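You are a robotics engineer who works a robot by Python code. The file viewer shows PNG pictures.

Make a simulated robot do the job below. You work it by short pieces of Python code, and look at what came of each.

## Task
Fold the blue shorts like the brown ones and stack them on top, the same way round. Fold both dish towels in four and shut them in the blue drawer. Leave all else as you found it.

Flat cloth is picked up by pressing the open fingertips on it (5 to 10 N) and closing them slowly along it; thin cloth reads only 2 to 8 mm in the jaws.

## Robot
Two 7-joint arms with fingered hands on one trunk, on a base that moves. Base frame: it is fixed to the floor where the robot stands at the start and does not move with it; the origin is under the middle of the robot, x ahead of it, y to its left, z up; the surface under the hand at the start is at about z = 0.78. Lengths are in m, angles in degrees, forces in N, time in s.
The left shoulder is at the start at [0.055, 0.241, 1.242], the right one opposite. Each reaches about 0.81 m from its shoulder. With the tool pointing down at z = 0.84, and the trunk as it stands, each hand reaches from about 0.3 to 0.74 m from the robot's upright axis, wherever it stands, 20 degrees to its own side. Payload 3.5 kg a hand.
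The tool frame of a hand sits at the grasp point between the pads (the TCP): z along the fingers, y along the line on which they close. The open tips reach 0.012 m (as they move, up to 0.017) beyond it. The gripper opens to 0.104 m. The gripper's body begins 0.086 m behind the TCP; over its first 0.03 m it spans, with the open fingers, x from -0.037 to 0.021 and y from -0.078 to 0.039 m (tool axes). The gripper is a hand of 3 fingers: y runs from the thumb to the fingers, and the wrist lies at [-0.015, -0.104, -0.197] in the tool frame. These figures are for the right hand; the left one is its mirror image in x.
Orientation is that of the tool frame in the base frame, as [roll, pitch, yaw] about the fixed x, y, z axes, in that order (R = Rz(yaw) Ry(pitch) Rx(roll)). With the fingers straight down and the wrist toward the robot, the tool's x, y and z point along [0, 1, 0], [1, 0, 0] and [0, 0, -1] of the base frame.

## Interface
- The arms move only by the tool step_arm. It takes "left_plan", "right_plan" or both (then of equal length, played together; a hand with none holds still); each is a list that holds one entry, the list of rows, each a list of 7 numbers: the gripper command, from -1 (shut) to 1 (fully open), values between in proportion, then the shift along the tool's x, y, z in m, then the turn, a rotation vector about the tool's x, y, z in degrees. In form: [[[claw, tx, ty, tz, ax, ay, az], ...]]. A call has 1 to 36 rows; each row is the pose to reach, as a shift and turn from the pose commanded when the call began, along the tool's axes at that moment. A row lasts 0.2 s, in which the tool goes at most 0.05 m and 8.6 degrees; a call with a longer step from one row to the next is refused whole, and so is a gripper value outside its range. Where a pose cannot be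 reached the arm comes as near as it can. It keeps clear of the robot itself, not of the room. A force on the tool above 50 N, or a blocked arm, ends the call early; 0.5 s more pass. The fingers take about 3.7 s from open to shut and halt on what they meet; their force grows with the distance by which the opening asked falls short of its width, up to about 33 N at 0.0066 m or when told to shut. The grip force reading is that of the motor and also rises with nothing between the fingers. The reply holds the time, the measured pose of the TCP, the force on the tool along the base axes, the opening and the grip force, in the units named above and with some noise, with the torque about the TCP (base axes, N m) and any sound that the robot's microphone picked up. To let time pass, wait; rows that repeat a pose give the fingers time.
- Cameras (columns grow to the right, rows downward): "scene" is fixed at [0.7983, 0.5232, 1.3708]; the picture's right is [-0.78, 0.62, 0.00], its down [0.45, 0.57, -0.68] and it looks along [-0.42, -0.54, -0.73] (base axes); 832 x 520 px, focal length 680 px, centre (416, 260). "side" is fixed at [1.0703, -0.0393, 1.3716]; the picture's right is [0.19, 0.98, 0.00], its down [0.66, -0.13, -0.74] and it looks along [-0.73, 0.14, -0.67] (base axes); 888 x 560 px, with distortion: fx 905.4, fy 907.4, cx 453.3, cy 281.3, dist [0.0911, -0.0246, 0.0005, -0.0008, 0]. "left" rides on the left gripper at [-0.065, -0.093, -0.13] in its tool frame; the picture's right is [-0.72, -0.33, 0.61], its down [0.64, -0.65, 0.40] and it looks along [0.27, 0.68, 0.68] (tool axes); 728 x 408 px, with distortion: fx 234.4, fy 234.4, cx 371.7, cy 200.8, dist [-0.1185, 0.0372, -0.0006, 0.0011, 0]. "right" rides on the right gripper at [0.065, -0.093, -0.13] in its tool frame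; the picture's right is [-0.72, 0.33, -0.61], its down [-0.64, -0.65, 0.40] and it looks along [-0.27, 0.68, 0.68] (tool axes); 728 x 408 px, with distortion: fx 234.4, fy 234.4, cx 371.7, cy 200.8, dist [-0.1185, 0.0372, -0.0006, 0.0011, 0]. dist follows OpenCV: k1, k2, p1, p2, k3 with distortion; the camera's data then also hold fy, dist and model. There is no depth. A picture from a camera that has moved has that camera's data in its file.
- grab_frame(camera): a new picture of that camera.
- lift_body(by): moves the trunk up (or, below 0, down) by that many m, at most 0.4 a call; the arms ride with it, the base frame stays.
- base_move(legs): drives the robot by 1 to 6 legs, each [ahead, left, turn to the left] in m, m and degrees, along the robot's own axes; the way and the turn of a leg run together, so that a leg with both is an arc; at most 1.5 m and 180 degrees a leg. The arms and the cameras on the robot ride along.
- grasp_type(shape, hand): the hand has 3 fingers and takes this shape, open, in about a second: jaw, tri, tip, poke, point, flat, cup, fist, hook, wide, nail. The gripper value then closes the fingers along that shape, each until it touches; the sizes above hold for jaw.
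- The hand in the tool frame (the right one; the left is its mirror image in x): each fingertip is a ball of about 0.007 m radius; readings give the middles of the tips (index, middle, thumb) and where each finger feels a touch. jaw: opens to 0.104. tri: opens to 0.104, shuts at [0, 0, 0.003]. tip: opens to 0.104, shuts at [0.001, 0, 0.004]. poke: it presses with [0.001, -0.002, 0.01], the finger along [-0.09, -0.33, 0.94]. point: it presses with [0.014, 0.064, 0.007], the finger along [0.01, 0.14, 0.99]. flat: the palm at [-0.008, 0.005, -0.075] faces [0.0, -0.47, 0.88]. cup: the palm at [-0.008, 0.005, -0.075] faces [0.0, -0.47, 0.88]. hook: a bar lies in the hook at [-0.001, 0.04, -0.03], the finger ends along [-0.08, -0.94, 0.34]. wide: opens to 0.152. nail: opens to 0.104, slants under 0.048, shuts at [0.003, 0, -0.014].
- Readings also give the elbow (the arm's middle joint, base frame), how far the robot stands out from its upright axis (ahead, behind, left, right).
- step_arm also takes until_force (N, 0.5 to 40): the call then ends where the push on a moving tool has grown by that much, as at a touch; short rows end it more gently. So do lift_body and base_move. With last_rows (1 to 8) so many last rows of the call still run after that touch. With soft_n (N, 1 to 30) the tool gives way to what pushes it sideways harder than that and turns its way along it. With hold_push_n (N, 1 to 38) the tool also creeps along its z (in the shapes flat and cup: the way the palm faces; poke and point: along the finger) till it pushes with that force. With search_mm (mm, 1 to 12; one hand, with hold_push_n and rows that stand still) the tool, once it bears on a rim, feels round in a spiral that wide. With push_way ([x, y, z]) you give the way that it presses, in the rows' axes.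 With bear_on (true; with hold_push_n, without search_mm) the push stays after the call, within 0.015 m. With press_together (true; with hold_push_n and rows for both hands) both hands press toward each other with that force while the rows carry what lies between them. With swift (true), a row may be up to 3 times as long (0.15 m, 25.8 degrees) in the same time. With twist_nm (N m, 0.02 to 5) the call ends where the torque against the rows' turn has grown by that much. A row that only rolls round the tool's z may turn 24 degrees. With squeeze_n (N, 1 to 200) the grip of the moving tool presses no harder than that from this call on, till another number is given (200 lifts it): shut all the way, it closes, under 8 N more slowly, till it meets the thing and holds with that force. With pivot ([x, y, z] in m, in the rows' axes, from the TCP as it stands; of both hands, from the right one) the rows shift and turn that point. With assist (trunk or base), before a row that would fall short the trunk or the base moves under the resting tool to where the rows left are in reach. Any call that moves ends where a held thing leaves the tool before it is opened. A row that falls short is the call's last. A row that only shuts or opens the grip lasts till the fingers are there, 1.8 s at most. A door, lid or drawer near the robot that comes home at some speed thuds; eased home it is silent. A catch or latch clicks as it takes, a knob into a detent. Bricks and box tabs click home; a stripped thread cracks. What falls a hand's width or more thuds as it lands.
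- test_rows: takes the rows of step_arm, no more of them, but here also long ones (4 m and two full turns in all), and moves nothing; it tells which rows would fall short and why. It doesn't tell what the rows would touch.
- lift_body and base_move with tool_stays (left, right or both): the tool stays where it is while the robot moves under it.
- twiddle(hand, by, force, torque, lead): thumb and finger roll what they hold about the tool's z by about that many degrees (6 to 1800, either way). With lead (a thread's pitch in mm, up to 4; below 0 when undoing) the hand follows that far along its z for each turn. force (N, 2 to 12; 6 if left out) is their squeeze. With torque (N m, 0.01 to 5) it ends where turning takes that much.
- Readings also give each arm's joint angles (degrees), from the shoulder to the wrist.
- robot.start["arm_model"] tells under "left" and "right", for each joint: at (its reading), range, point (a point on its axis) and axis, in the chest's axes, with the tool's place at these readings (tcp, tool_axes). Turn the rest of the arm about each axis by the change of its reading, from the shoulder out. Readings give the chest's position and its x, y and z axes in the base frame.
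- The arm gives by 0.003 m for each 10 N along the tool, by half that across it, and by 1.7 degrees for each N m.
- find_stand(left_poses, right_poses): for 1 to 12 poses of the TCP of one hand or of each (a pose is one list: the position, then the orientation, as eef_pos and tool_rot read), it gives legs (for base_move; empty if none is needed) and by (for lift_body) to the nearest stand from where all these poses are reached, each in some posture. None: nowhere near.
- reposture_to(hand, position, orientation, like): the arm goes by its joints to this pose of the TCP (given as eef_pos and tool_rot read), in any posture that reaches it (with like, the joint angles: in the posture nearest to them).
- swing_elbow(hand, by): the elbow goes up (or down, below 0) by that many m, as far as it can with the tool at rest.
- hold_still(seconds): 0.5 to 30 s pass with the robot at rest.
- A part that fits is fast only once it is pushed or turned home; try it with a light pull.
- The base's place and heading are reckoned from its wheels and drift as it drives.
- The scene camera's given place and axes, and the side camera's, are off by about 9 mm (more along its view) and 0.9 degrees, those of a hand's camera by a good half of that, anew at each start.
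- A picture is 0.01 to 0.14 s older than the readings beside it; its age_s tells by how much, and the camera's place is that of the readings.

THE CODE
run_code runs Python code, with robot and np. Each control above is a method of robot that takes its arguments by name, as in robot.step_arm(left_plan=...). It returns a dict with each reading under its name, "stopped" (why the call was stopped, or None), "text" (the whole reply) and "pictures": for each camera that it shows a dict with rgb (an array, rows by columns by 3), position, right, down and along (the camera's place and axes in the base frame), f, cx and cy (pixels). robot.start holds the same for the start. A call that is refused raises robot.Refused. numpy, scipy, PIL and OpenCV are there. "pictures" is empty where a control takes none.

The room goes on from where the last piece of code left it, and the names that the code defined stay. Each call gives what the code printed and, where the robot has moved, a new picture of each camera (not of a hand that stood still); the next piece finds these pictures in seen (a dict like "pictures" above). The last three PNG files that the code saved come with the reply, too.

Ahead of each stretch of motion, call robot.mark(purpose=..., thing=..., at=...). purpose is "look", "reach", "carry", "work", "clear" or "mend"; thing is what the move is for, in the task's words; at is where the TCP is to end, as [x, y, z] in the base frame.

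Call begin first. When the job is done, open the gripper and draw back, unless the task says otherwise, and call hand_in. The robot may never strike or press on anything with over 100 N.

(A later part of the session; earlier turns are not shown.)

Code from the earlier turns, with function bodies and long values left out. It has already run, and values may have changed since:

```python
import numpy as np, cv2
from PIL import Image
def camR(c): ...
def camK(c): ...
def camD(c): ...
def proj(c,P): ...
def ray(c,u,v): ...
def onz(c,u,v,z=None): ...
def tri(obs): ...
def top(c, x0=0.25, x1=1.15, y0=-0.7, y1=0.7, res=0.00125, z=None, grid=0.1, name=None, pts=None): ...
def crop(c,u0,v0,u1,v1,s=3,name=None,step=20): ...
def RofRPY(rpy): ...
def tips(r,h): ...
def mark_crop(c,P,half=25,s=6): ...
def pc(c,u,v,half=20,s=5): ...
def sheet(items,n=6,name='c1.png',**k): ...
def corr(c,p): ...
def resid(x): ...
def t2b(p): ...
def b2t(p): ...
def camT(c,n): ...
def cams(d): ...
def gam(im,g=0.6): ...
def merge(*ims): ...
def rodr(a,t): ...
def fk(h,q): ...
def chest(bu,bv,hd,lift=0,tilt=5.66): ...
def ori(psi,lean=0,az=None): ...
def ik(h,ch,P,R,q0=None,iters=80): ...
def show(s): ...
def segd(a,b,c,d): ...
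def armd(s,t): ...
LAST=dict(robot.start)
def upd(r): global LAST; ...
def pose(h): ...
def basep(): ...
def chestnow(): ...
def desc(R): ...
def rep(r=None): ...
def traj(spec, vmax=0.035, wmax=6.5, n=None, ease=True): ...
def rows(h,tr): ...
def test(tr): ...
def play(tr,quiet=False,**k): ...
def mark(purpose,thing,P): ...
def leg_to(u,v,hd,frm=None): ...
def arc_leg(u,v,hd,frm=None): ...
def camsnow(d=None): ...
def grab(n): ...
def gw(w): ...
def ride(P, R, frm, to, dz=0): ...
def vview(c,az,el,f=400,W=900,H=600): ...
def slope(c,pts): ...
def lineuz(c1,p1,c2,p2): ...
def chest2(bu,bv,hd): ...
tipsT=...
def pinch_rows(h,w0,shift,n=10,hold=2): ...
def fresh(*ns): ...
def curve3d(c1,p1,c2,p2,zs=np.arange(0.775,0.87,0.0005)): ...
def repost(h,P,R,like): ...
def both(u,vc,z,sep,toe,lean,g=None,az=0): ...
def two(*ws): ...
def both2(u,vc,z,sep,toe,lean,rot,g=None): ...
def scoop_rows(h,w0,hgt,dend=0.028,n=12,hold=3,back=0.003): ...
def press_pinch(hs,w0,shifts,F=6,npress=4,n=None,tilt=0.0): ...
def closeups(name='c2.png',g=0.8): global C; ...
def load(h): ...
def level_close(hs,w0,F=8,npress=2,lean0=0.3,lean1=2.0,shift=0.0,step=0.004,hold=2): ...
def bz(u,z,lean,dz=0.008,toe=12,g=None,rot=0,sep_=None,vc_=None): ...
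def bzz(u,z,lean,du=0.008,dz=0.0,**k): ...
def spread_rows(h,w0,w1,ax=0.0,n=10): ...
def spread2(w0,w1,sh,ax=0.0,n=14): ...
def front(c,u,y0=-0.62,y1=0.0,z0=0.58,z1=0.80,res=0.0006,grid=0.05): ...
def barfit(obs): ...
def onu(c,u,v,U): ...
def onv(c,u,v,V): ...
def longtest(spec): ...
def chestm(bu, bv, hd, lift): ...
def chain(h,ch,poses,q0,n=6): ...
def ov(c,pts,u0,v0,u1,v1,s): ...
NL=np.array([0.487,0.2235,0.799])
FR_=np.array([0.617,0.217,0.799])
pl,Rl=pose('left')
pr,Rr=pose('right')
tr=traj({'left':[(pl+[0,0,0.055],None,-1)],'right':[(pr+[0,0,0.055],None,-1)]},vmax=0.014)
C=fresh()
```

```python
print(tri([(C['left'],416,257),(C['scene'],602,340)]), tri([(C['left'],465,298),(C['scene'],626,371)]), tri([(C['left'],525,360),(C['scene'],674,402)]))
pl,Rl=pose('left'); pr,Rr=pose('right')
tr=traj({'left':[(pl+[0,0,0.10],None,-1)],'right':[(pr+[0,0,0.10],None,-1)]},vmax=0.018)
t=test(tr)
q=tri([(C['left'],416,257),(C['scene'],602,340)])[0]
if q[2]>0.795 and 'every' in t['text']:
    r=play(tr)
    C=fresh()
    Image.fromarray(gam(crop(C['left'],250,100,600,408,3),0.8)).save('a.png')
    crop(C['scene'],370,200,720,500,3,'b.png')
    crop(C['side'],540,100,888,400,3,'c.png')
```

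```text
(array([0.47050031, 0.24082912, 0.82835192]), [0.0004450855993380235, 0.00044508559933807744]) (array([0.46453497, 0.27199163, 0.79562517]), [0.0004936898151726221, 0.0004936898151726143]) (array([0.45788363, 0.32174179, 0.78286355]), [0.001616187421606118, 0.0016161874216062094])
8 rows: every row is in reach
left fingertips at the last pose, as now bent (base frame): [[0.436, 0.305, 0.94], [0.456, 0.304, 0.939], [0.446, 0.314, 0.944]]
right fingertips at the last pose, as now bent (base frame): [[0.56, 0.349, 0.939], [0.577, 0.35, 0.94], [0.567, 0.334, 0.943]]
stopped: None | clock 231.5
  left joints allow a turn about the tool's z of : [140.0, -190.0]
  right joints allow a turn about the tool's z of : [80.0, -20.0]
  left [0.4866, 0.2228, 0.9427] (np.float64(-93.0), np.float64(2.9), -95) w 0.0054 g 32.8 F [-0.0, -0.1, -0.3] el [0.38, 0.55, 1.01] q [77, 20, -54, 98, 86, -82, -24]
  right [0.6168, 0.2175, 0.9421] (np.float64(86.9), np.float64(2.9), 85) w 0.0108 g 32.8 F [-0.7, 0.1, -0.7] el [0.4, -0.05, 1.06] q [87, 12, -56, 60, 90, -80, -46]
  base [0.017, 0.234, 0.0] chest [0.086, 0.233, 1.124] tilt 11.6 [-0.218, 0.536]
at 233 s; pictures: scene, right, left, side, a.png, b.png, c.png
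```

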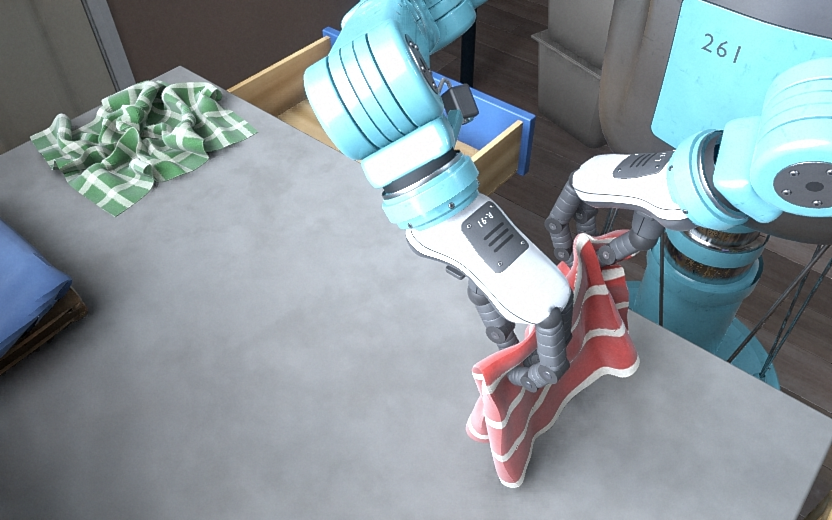

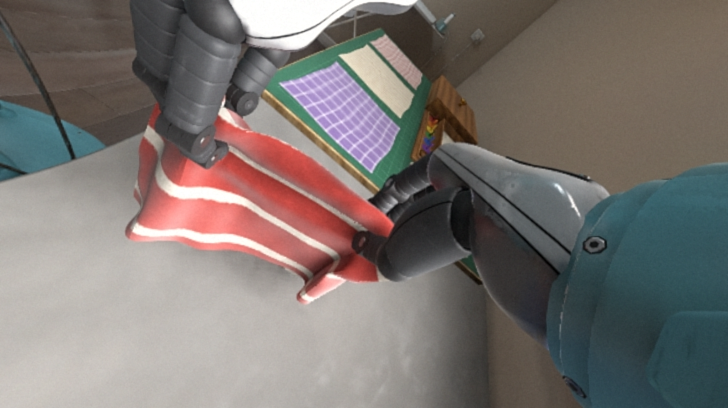

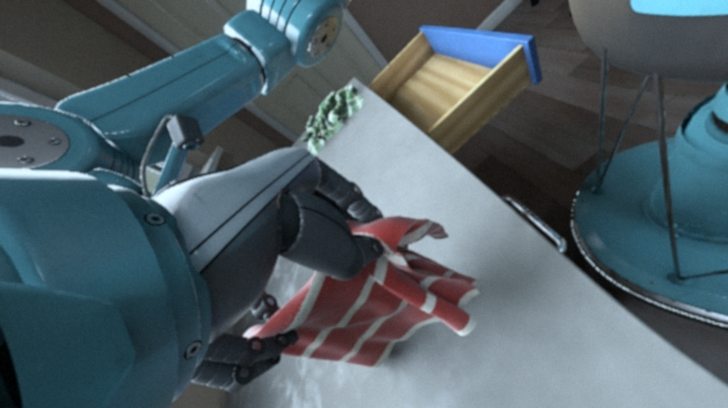

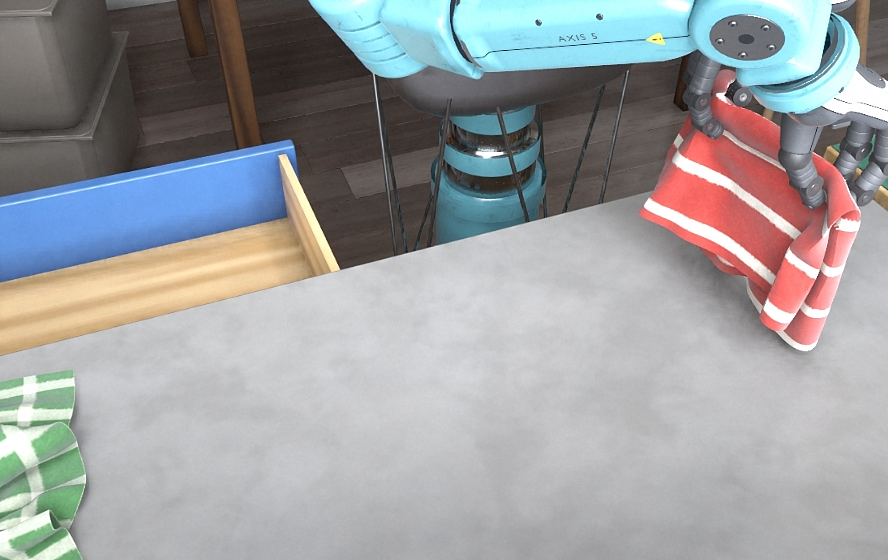

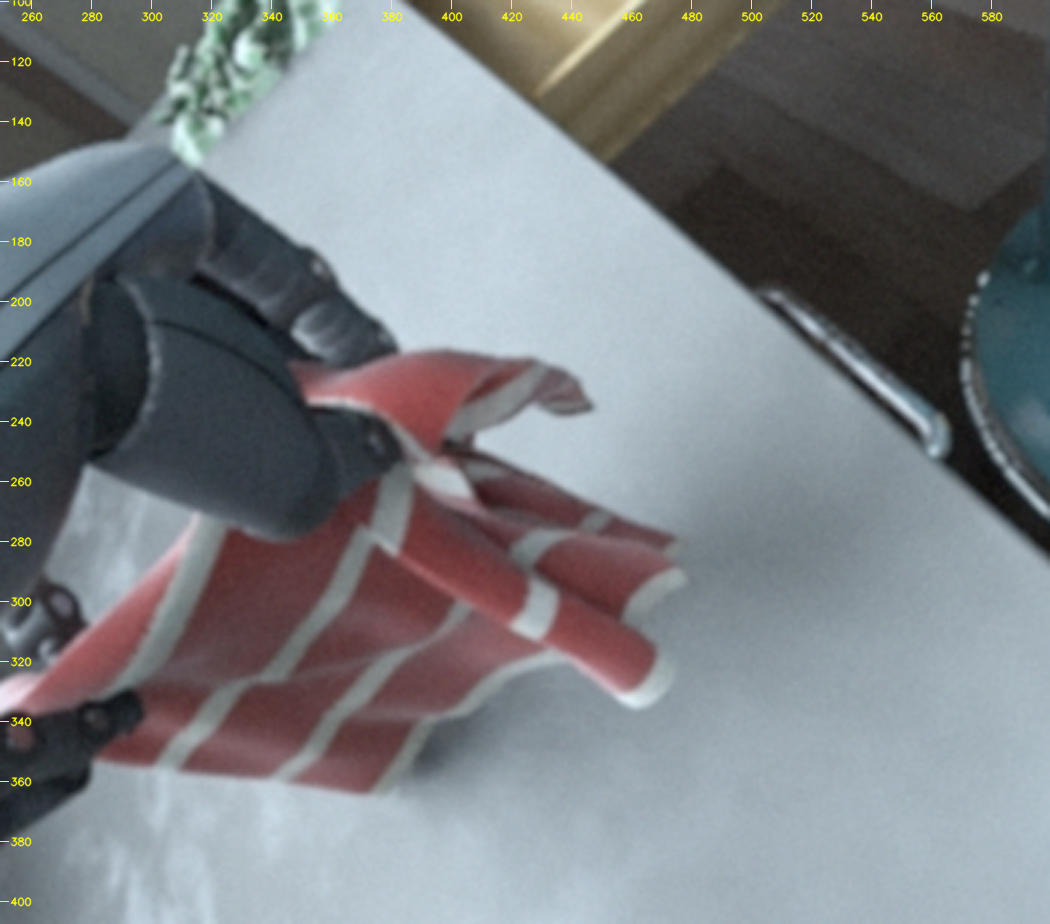

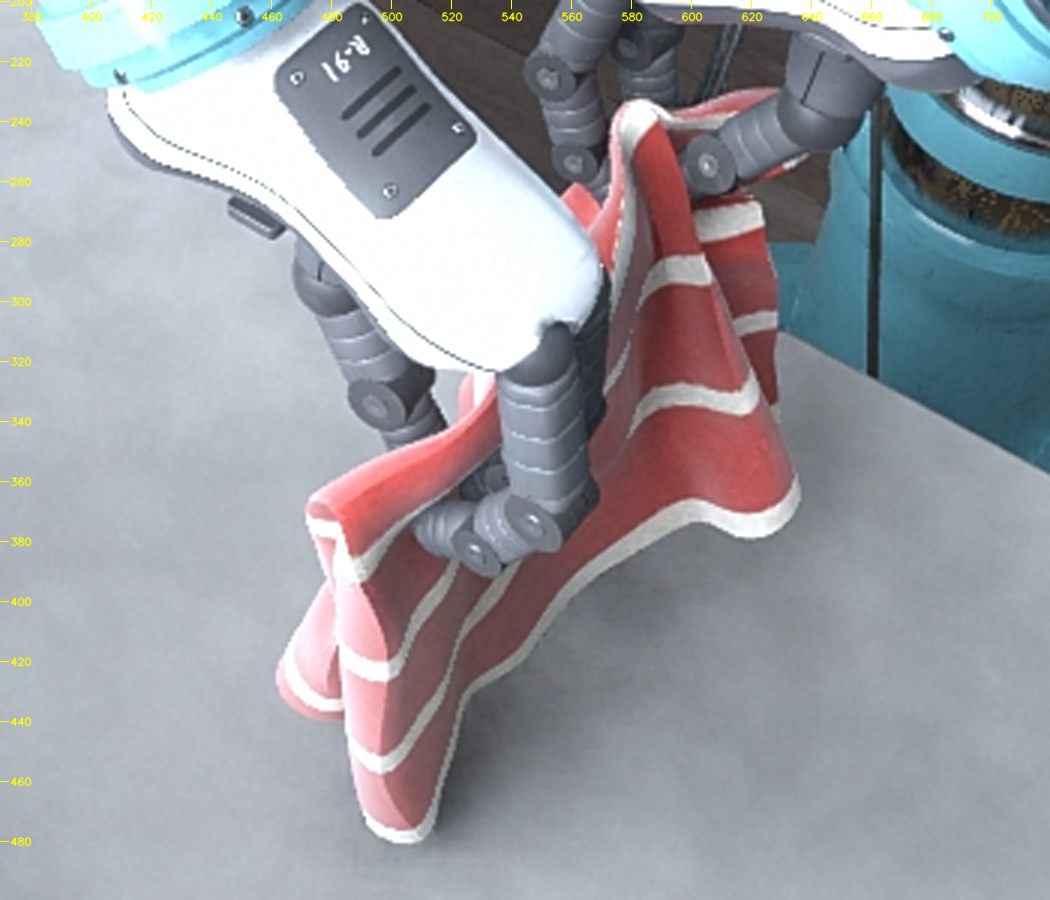

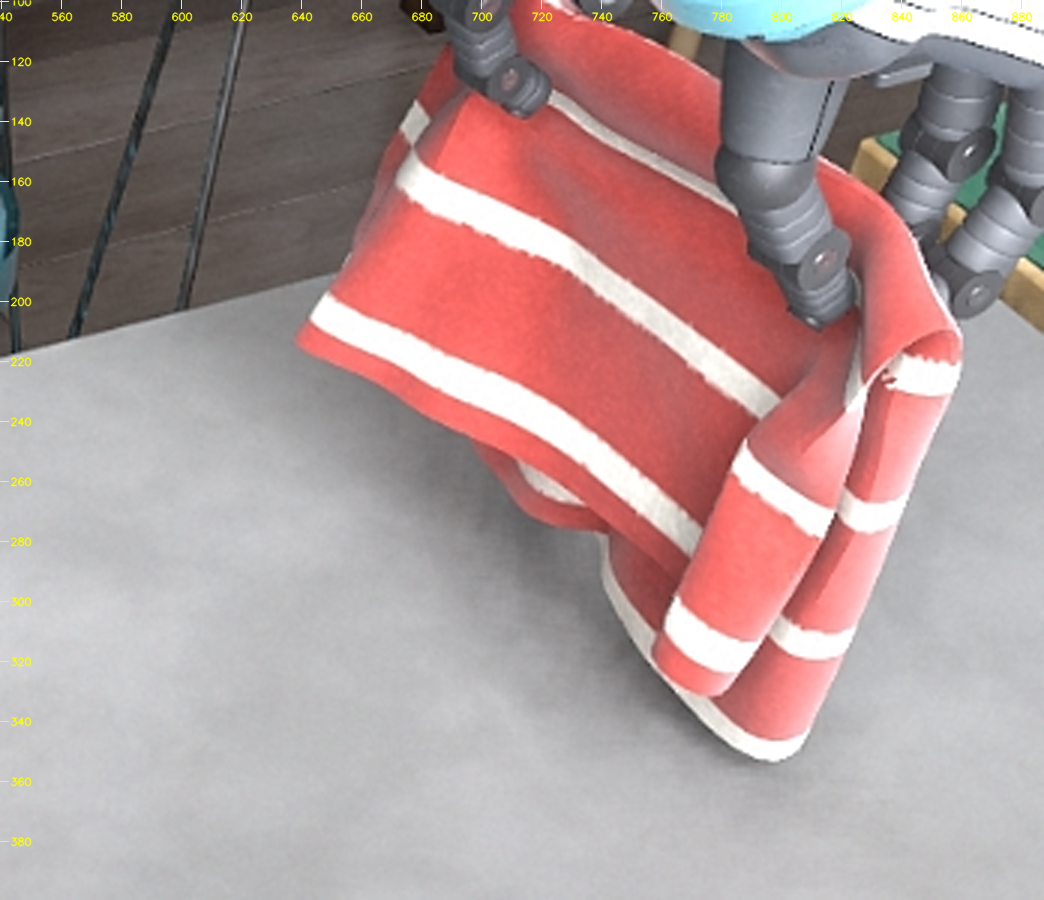

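```python
S,D,Lc,Rc=C['scene'],C['side'],C['left'],C['right']
print('R near corner',tri([(D,638,213),(Rc,127,234)]),tri([(D,638,213),(Lc,447,235)]))
print('R far',tri([(D,760,320),(S,462,425),(Rc,299,299)]))
print('L far',tri([(D,799,351),(S,500,479)]))
print('L tube',tri([(S,628,375),(Lc,465,335)]))
print('L near corner',tri([(S,628,340),(Lc,476,280)]))
print('crest far',tri([(S,475,372),(D,850,222)]))
```

```text
R near corner (array([0.47580603, 0.16400549, 0.8462246 ]), [0.0005641818520997223, 0.0005641818520994991]) (array([0.45374083, 0.18144055, 0.82497514]), [0.0001478159476315017, 0.00014781594763143015])
R far (array([0.62680721, 0.19302689, 0.82986558]), [0.003892775572229687, 0.0060472420302785735, 0.003084737960291469])
L far (array([0.63516925, 0.23826841, 0.78880994]), [0.00016181716020923282, 0.0001618171602091882])
L tube (array([0.49606007, 0.280681  , 0.8347307 ]), [0.0006244877494410917, 0.000624487749440876])
L near corner (array([0.45835221, 0.25481306, 0.83675833]), [0.007739175908283762, 0.007739175908283744])
crest far (array([0.65420371, 0.21335403, 0.9542985 ]), [0.0018858629259936757, 0.0018858629259936362])
at 233 s; pictures: none, as the robot has not moved
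```

```python
for nm,px in (('wood leg',(688,203)),('bin',(590,145)),('bin2',(545,110)),('black',(466,93)),('black2',(405,50))): print(nm,onz(S,*px,0).round(2))
qL=np.array(LAST['left_joint angles']); qR=np.array(LAST['right_joint angles'])
def lay(v,z,lean,un=0.163,sep=0.13,g=None,rot=0):
    # lean>0: fingers point toward +v
    a=np.radians(rot)
    return (np.array([un,v-sep/2*np.sin(a),z]),ori(-90+rot,-lean),g),(np.array([un+sep,v+sep/2*np.sin(a),z]),ori(90+rot,lean),g)
for St in ((-0.24,-0.18,0),(-0.24,-0.24,0)):
    ch=chest2(*St); print('---',St)
    W=[lay(-0.165,0.84,3),lay(-0.19,0.76,12),lay(-0.27,0.665,20),lay(-0.32,0.66,20)]
    a=chain('left',ch,[w[0][:2] for w in W],qL); b=chain('right',ch,[w[1][:2] for w in W],qR)
    for s in a+b: print(show(s))
```

```text
wood leg [-0.78  0.    0.  ]
bin [-0.85 -0.37  0.  ]
bin2 [-0.92 -0.59  0.  ]
black [-0.84 -0.87  0.  ]
black2 [-0.93 -1.23  0.  ]
--- (-0.24, -0.18, 0)
err 0.000 q [65, 28, -62, 115, 72, -76, -16] el [0.08, 0.18, 0.96] wr [0.18, -0.07, 1.04]
err 0.000 q [62, 19, -72, 103, 61, -76, -16] el [0.08, 0.13, 0.94] wr [0.18, -0.13, 0.97]
err 0.000 q [60, -2, -81, 72, 52, -70, -18] el [0.08, 0.02, 0.92] wr [0.18, -0.24, 0.89]
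err 0.000 q [60, -13, -81, 58, 52, -67, -21] el [0.07, -0.04, 0.93] wr [0.18, -0.29, 0.88]
err 0.000 q [73, 16, -61, 77, 84, -70, -41] el [0.12, -0.48, 0.99] wr [0.31, -0.28, 1.03]
err 0.000 q [61, 19, -57, 71, 90, -62, -60] el [0.08, -0.5, 0.94] wr [0.31, -0.33, 0.93]
err 0.000 q [53, 19, -49, 49, 104, -65, -94] el [0.05, -0.5, 0.91] wr [0.31, -0.44, 0.81]
err 0.000 q [53, 23, -47, 45, 107, -70, -100] el [0.05, -0.52, 0.92] wr [0.31, -0.49, 0.81]
--- (-0.24, -0.24, 0)
err 0.000 q [61, 38, -58, 119, 77, -76, -22] el [0.05, 0.17, 0.97] wr [0.18, -0.07, 1.04]
err 0.000 q [59, 29, -68, 110, 64, -76, -20] el [0.06, 0.12, 0.94] wr [0.18, -0.13, 0.97]
err 0.000 q [57, 9, -78, 84, 52, -73, -20] el [0.07, 0.02, 0.91] wr [0.18, -0.24, 0.89]
err 0.000 q [58, -1, -79, 74, 50, -71, -20] el [0.07, -0.03, 0.92] wr [0.18, -0.29, 0.88]
err 0.000 q [75, 6, -64, 69, 81, -68, -39] el [0.13, -0.49, 1.0] wr [0.31, -0.28, 1.03]
err 0.000 q [64, 10, -60, 65, 87, -59, -57] el [0.09, -0.51, 0.95] wr [0.31, -0.33, 0.93]
err 0.000 q [54, 13, -51, 47, 101, -61, -90] el [0.06, -0.53, 0.91] wr [0.31, -0.44, 0.81]
err 0.000 q [53, 18, -49, 47, 103, -65, -95] el [0.06, -0.55, 0.91] wr [0.31, -0.49, 0.81]
at 233 s; pictures: none, as the robot has not moved
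```

```python
pl,Rl=pose('left'); pr,Rr=pose('right')
mark('carry','red dish towel',(0.293,-0.31,0.662))
tr=traj({'left':[(pl+[-0.035,0,0.02],None,-1)],'right':[(pr+[-0.035,0,0.02],None,-1)]},vmax=0.02)
r=play(tr,quiet=True)
legs=[arc_leg(-0.2,0.10,0),arc_leg(-0.235,-0.215,0,frm=(-0.2,0.10,0))]
r=upd(robot.base_move(legs=legs)); rep(r)
C=fresh(); S,D=C['scene'],C['side']
T=np.vstack([tipsT('left'),tipsT('right')])
print(proj(S,T).round(1).tolist(),proj(D,T).round(1).tolist())
```

```text
stopped: None | clock 238.5
  left [0.1973, -0.2316, 0.9615] (np.float64(-93.4), np.float64(2.9), -95) w 0.0054 g 33.1 F [-0.1, 0.1, 0.0] el [0.13, 0.11, 1.02] q [78, 21, -54, 107, 86, -83, -17]
  right [0.3276, -0.2373, 0.9615] (np.float64(86.6), np.float64(2.9), 85) w 0.0108 g 33.4 F [-0.8, 0.3, -0.7] el [0.14, -0.52, 1.06] q [86, 16, -55, 74, 90, -81, -36]
  base [-0.238, -0.218, -0.3] chest [-0.168, -0.219, 1.124] tilt 11.7 [-0.218, 0.536]
[[409.1, -24.1], [397.1, -19.3], [407.0, -22.8], [353.6, 15.9], [342.5, 20.0], [342.6, 9.8]] [[114.8, 36.8], [111.7, 48.8], [122.6, 37.5], [158.5, 104.4], [159.0, 114.5], [138.2, 105.0]]
at 241 s; pictures: scene, right, left, side
```

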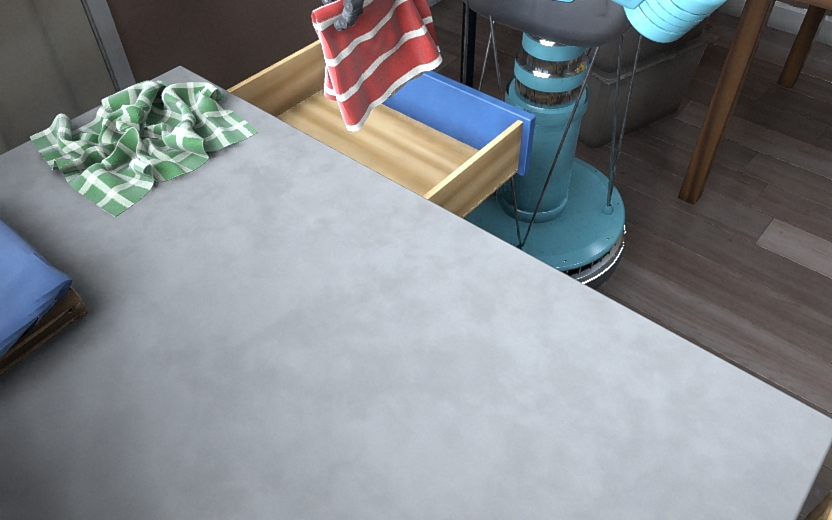

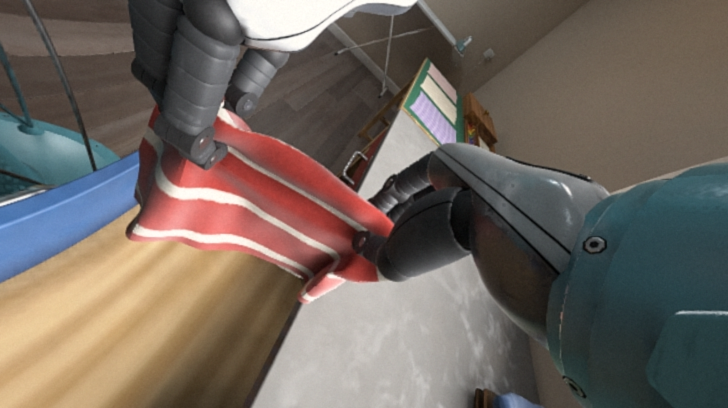

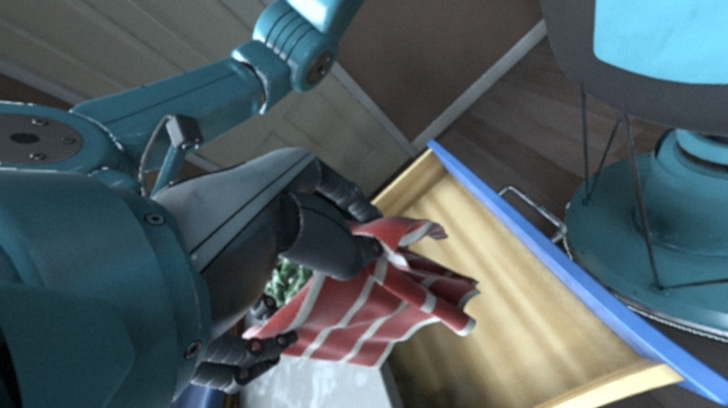

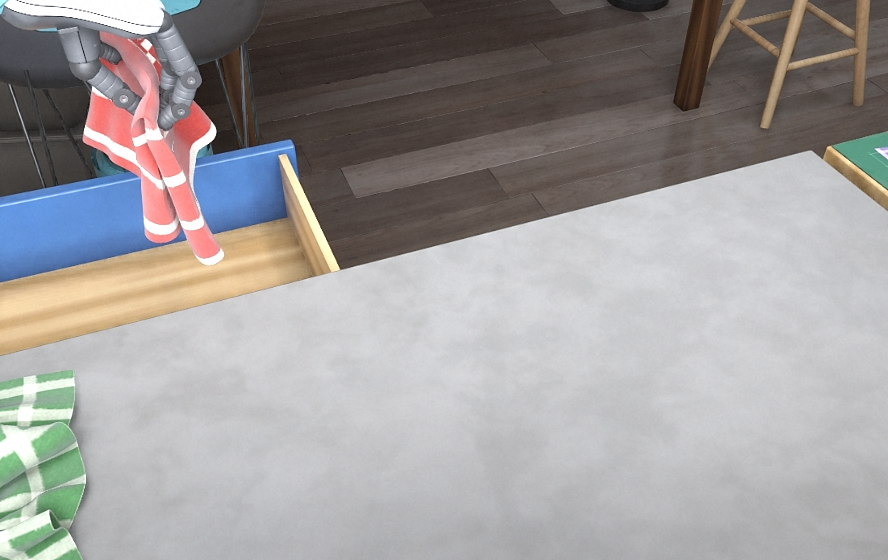

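```python
Lc=C['left']
pts=[(0.1048,-0.096,0.7405),(0.1048,-0.0866,0.7402),(0.105,-0.514,0.74),(0.0885,-0.538,0.748),(0.105,-0.514,0.646),(0.105,-0.096,0.646),(0.377,-0.2,0.78),(0.377,-0.3,0.78)]
Image.fromarray(ov(Lc,pts,350,120,728,408,4)).save('a.png')
T=np.vstack([tipsT('left'),tipsT('right')])
Image.fromarray(ov(D,T,60,20,260,280,5)).save('b.png')
```

```text
at 241 s; pictures: a.png, b.png
```

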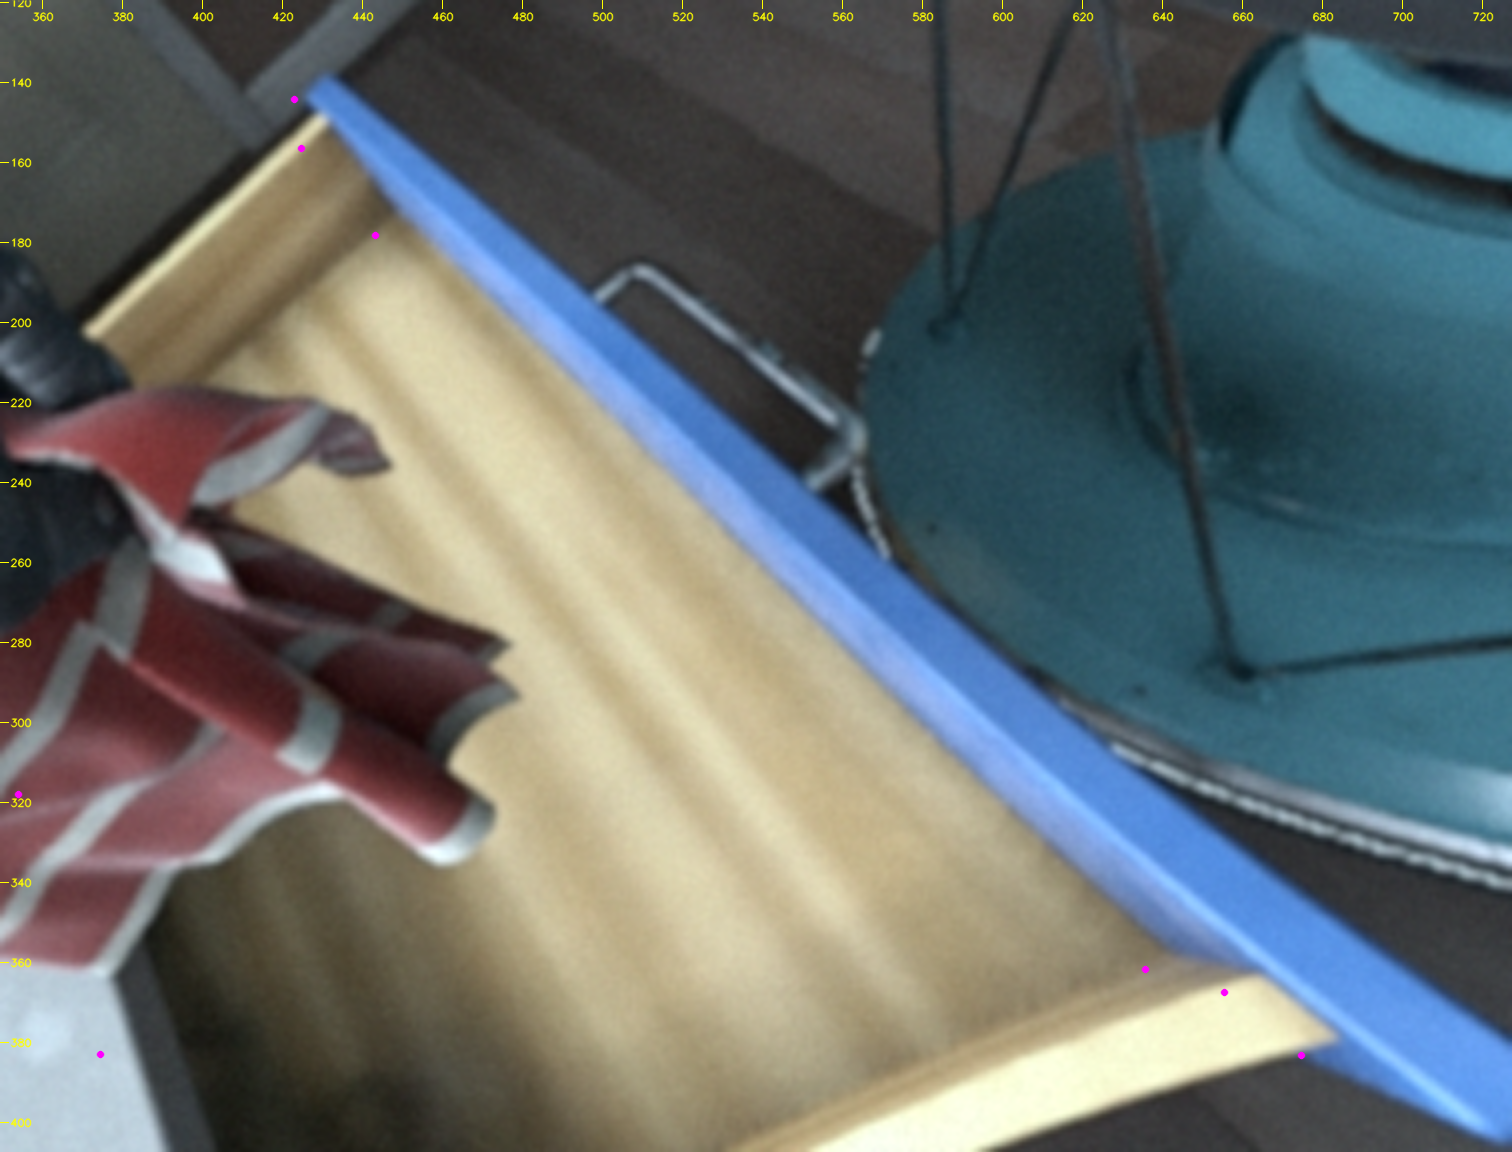

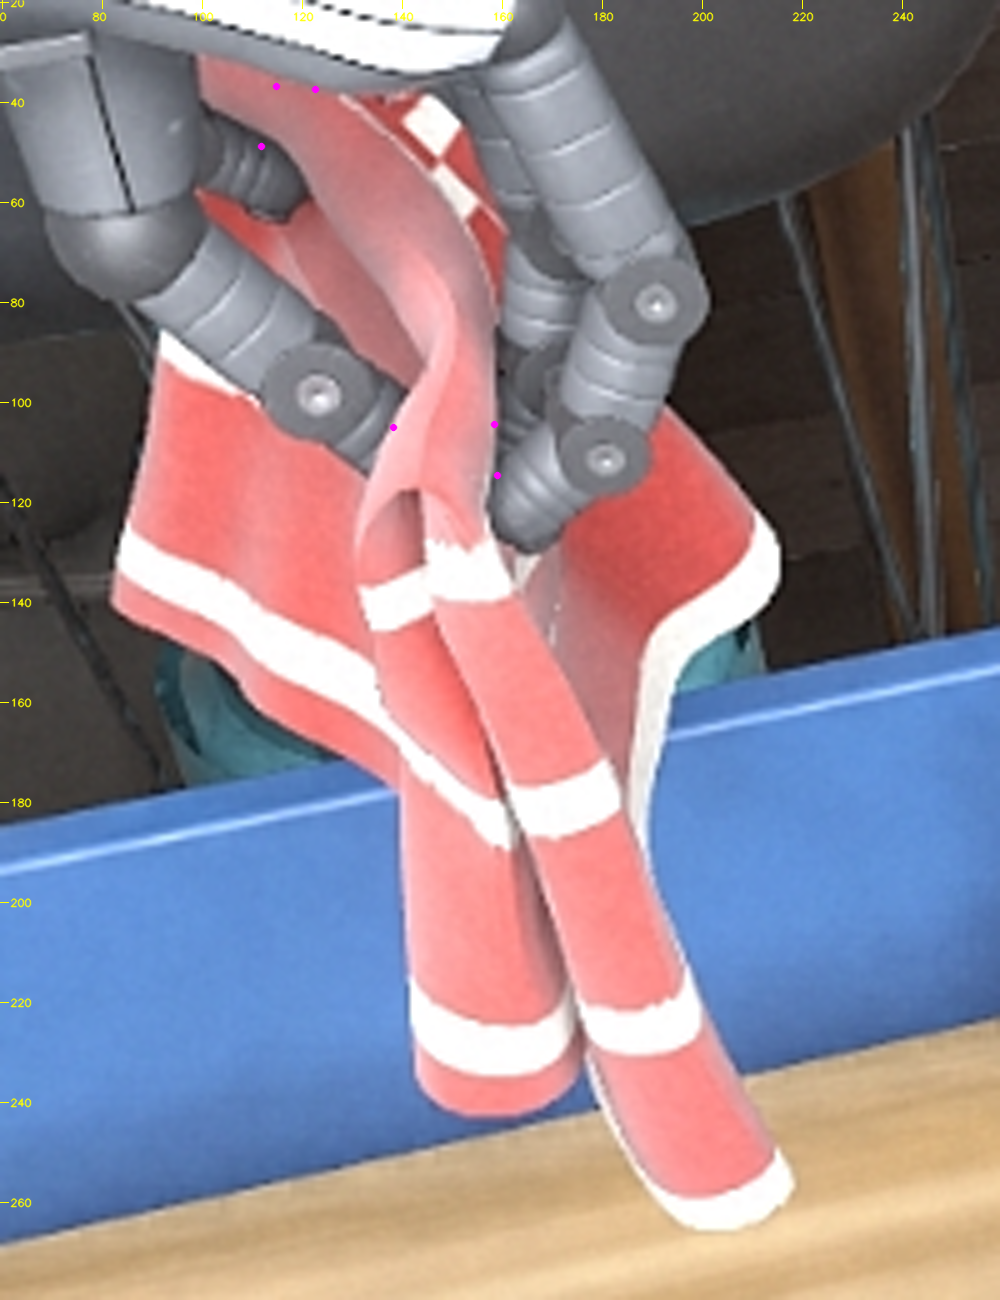

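```python
OFF=np.array([0.004,0.005,0.0])
def lay(v,z,lean,un=0.166,sep=0.13,g=None,dz=0,rot=-2):
    a=np.radians(rot)
    return (np.array([un,v-sep/2*np.sin(a),z]),ori(-90+rot,-lean),g),(np.array([un+sep,v+sep/2*np.sin(a),z+dz]),ori(90+rot,lean),g)
W1=[lay(-0.195,0.90,6,un=0.175),lay(-0.17,0.85,13,dz=0.004),lay(-0.13,0.80,20,dz=0.008),lay(-0.145,0.768,22,dz=0.01),lay(-0.185,0.752,22,dz=0.008)]
W2=[lay(-0.225,0.735,22,dz=0.005),lay(-0.26,0.705,22),lay(-0.285,0.677,22),lay(-0.298,0.662,22)]
tr=traj(two(*(W1+W2)),vmax=0.022); t=test(tr)
if 'every row' in t['text']:
    mark('carry','red dish towel',W2[-1][1][0])
    r=play(traj(two(*W1),vmax=0.02))
    C=fresh()
    Image.fromarray(gam(crop(C['left'],250,100,600,408,3),0.8)).save('a.png')
    crop(C['scene'],300,10,560,230,4,'b.png')
    crop(C['side'],60,80,380,340,4,'c.png')
```

```text
23 rows: every row is in reach
left fingertips at the last pose, as now bent (base frame): [[0.215, -0.27, 0.656], [0.234, -0.27, 0.654], [0.225, -0.263, 0.664]]
right fingertips at the last pose, as now bent (base frame): [[0.337, -0.228, 0.664], [0.355, -0.226, 0.665], [0.344, -0.243, 0.663]]
stopped: None | clock 245.0
  left joints allow a turn about the tool's z of : [90.0, -80.0]
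  right joints allow a turn about the tool's z of : [70.0, -60.0]
  left [0.1666, -0.1817, 0.7522] (np.float64(-92.1), np.float64(22.1), 88) w 0.0051 g 32.8 F [1.0, -0.7, 0.2] el [0.1, 0.11, 0.95] q [64, 22, -75, 106, 60, -84, -14]
  right [0.2963, -0.1871, 0.7606] (np.float64(88.1), np.float64(22.0), 88) w 0.0108 g 32.6 F [-1.7, 0.8, -0.7] el [0.08, -0.52, 0.92] q [55, 16, -53, 72, 93, -56, -64]
  base [-0.226, -0.216, -0.3] chest [-0.156, -0.216, 1.124] tilt 11.7 [-0.218, 0.536]
at 245 s; pictures: scene, right, left, side, a.png, b.png, c.png
```

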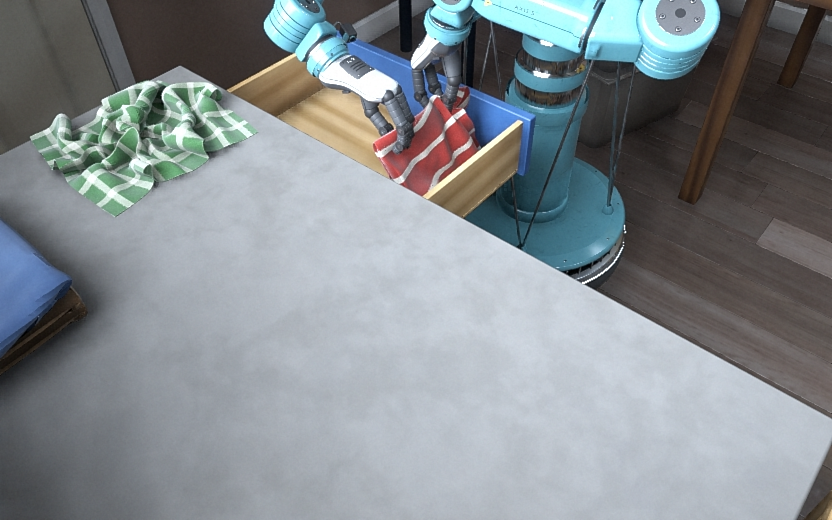

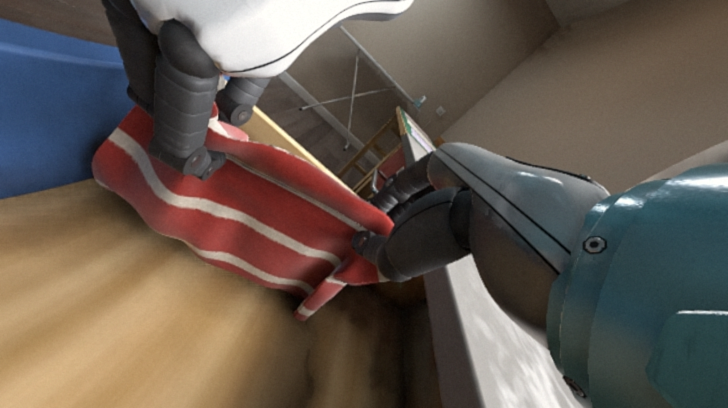

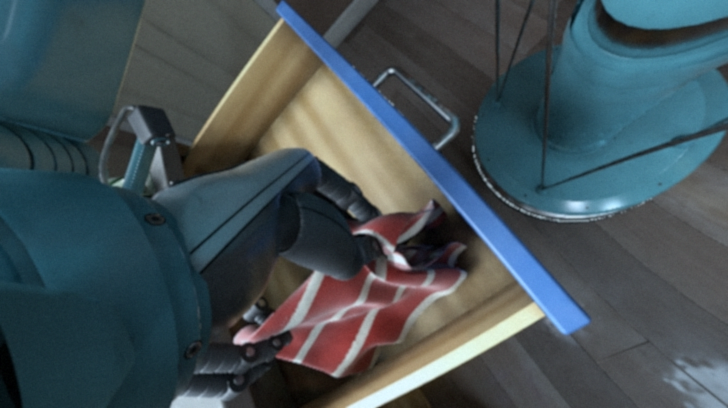

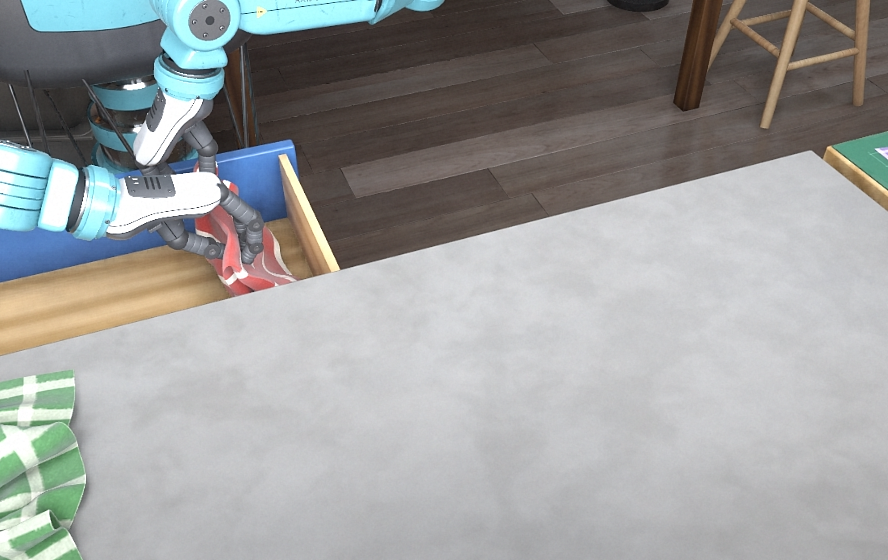

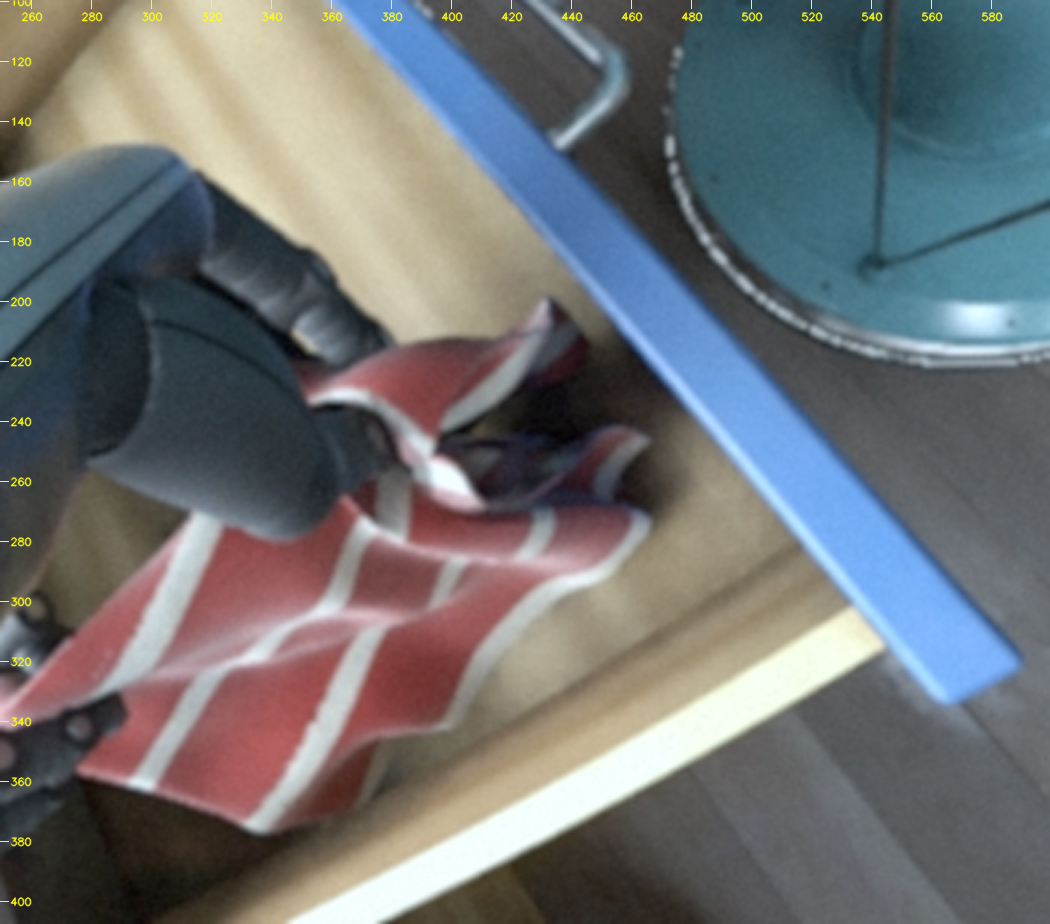

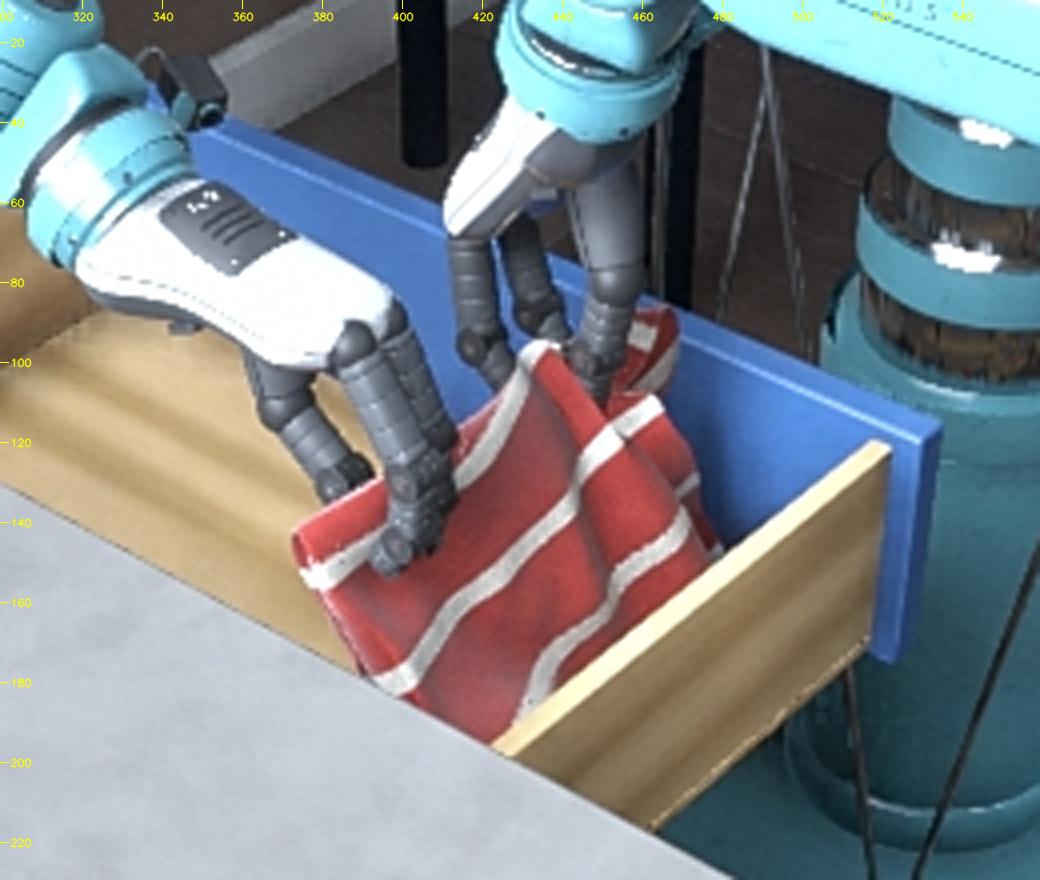

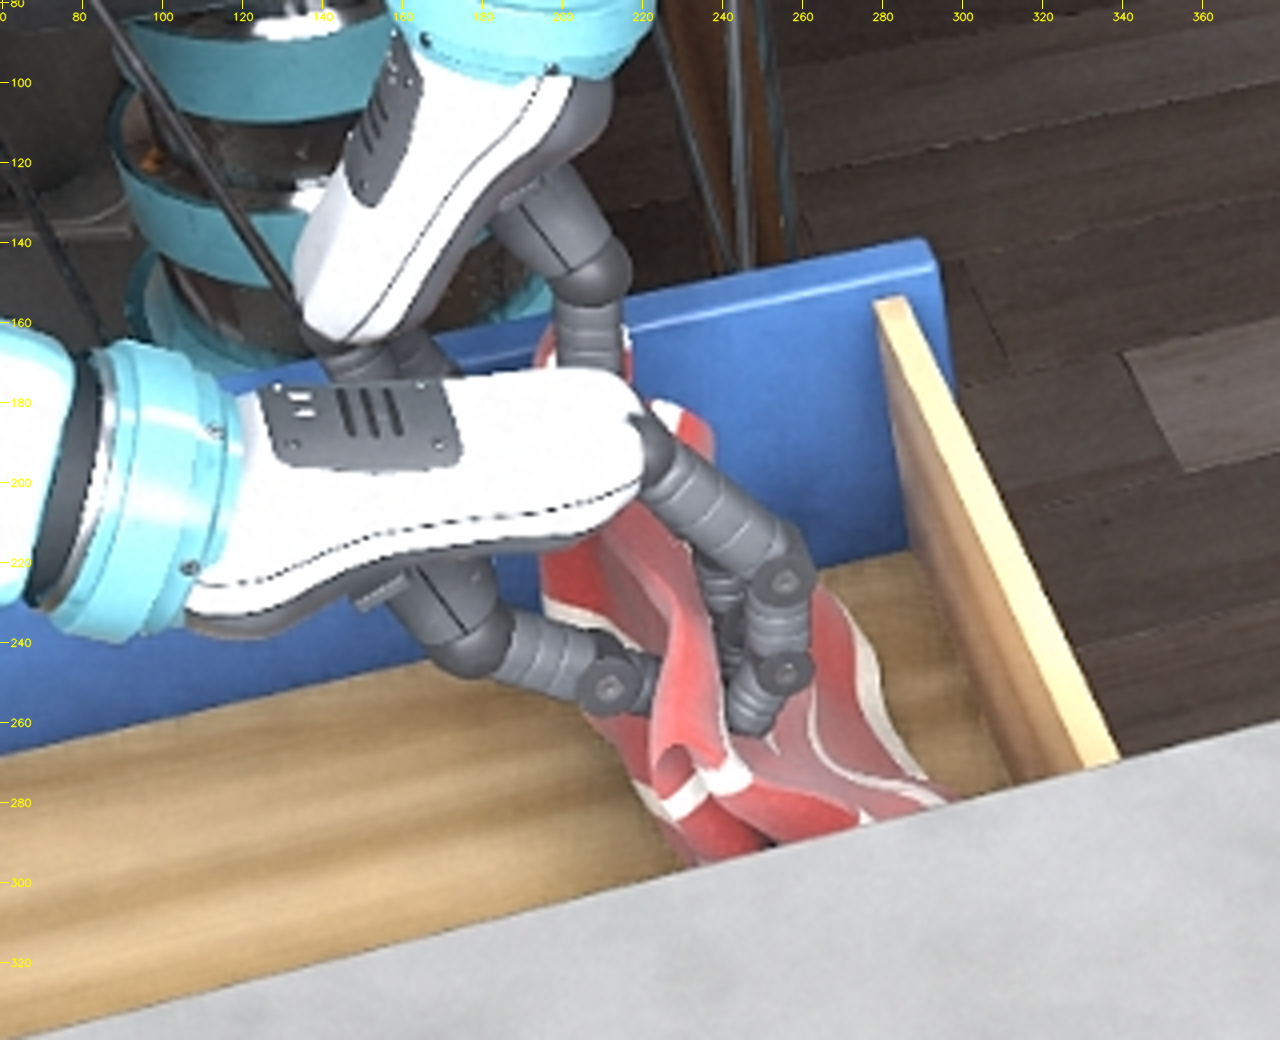

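```python
W2=[lay(-0.228,0.738,22,dz=0.005,un=0.165),lay(-0.268,0.712,20,un=0.164),lay(-0.295,0.685,18,un=0.163),lay(-0.308,0.669,17,un=0.163)]
r=play(traj(two(*W2),vmax=0.016))
C=fresh()
Image.fromarray(gam(crop(C['left'],250,100,600,408,3),0.8)).save('a.png')
crop(C['scene'],280,10,540,230,4,'b.png')
Image.fromarray(gam(crop(C['right'],40,50,440,380,3),0.8)).save('c.png')
```

```text
stopped: None | clock 247.9
  left joints allow a turn about the tool's z of : [50.0, -90.0]
  right joints allow a turn about the tool's z of : [70.0, -40.0]
  left [0.163, -0.3065, 0.6698] (np.float64(-92.1), np.float64(17.1), 87) w 0.0054 g 32.9 F [0.1, -0.3, 0.8] el [0.09, -0.0, 0.92] q [58, 1, -80, 79, 51, -70, -18]
  right [0.2925, -0.3105, 0.6692] (np.float64(88.1), np.float64(17.0), 89) w 0.0108 g 33.6 F [-0.7, 0.7, 0.0] el [0.05, -0.56, 0.9] q [49, 23, -48, 61, 98, -62, -84]
  base [-0.226, -0.216, -0.3] chest [-0.156, -0.216, 1.124] tilt 11.7 [-0.218, 0.536]
at 248 s; pictures: scene, right, left, side, a.png, b.png, c.png
```

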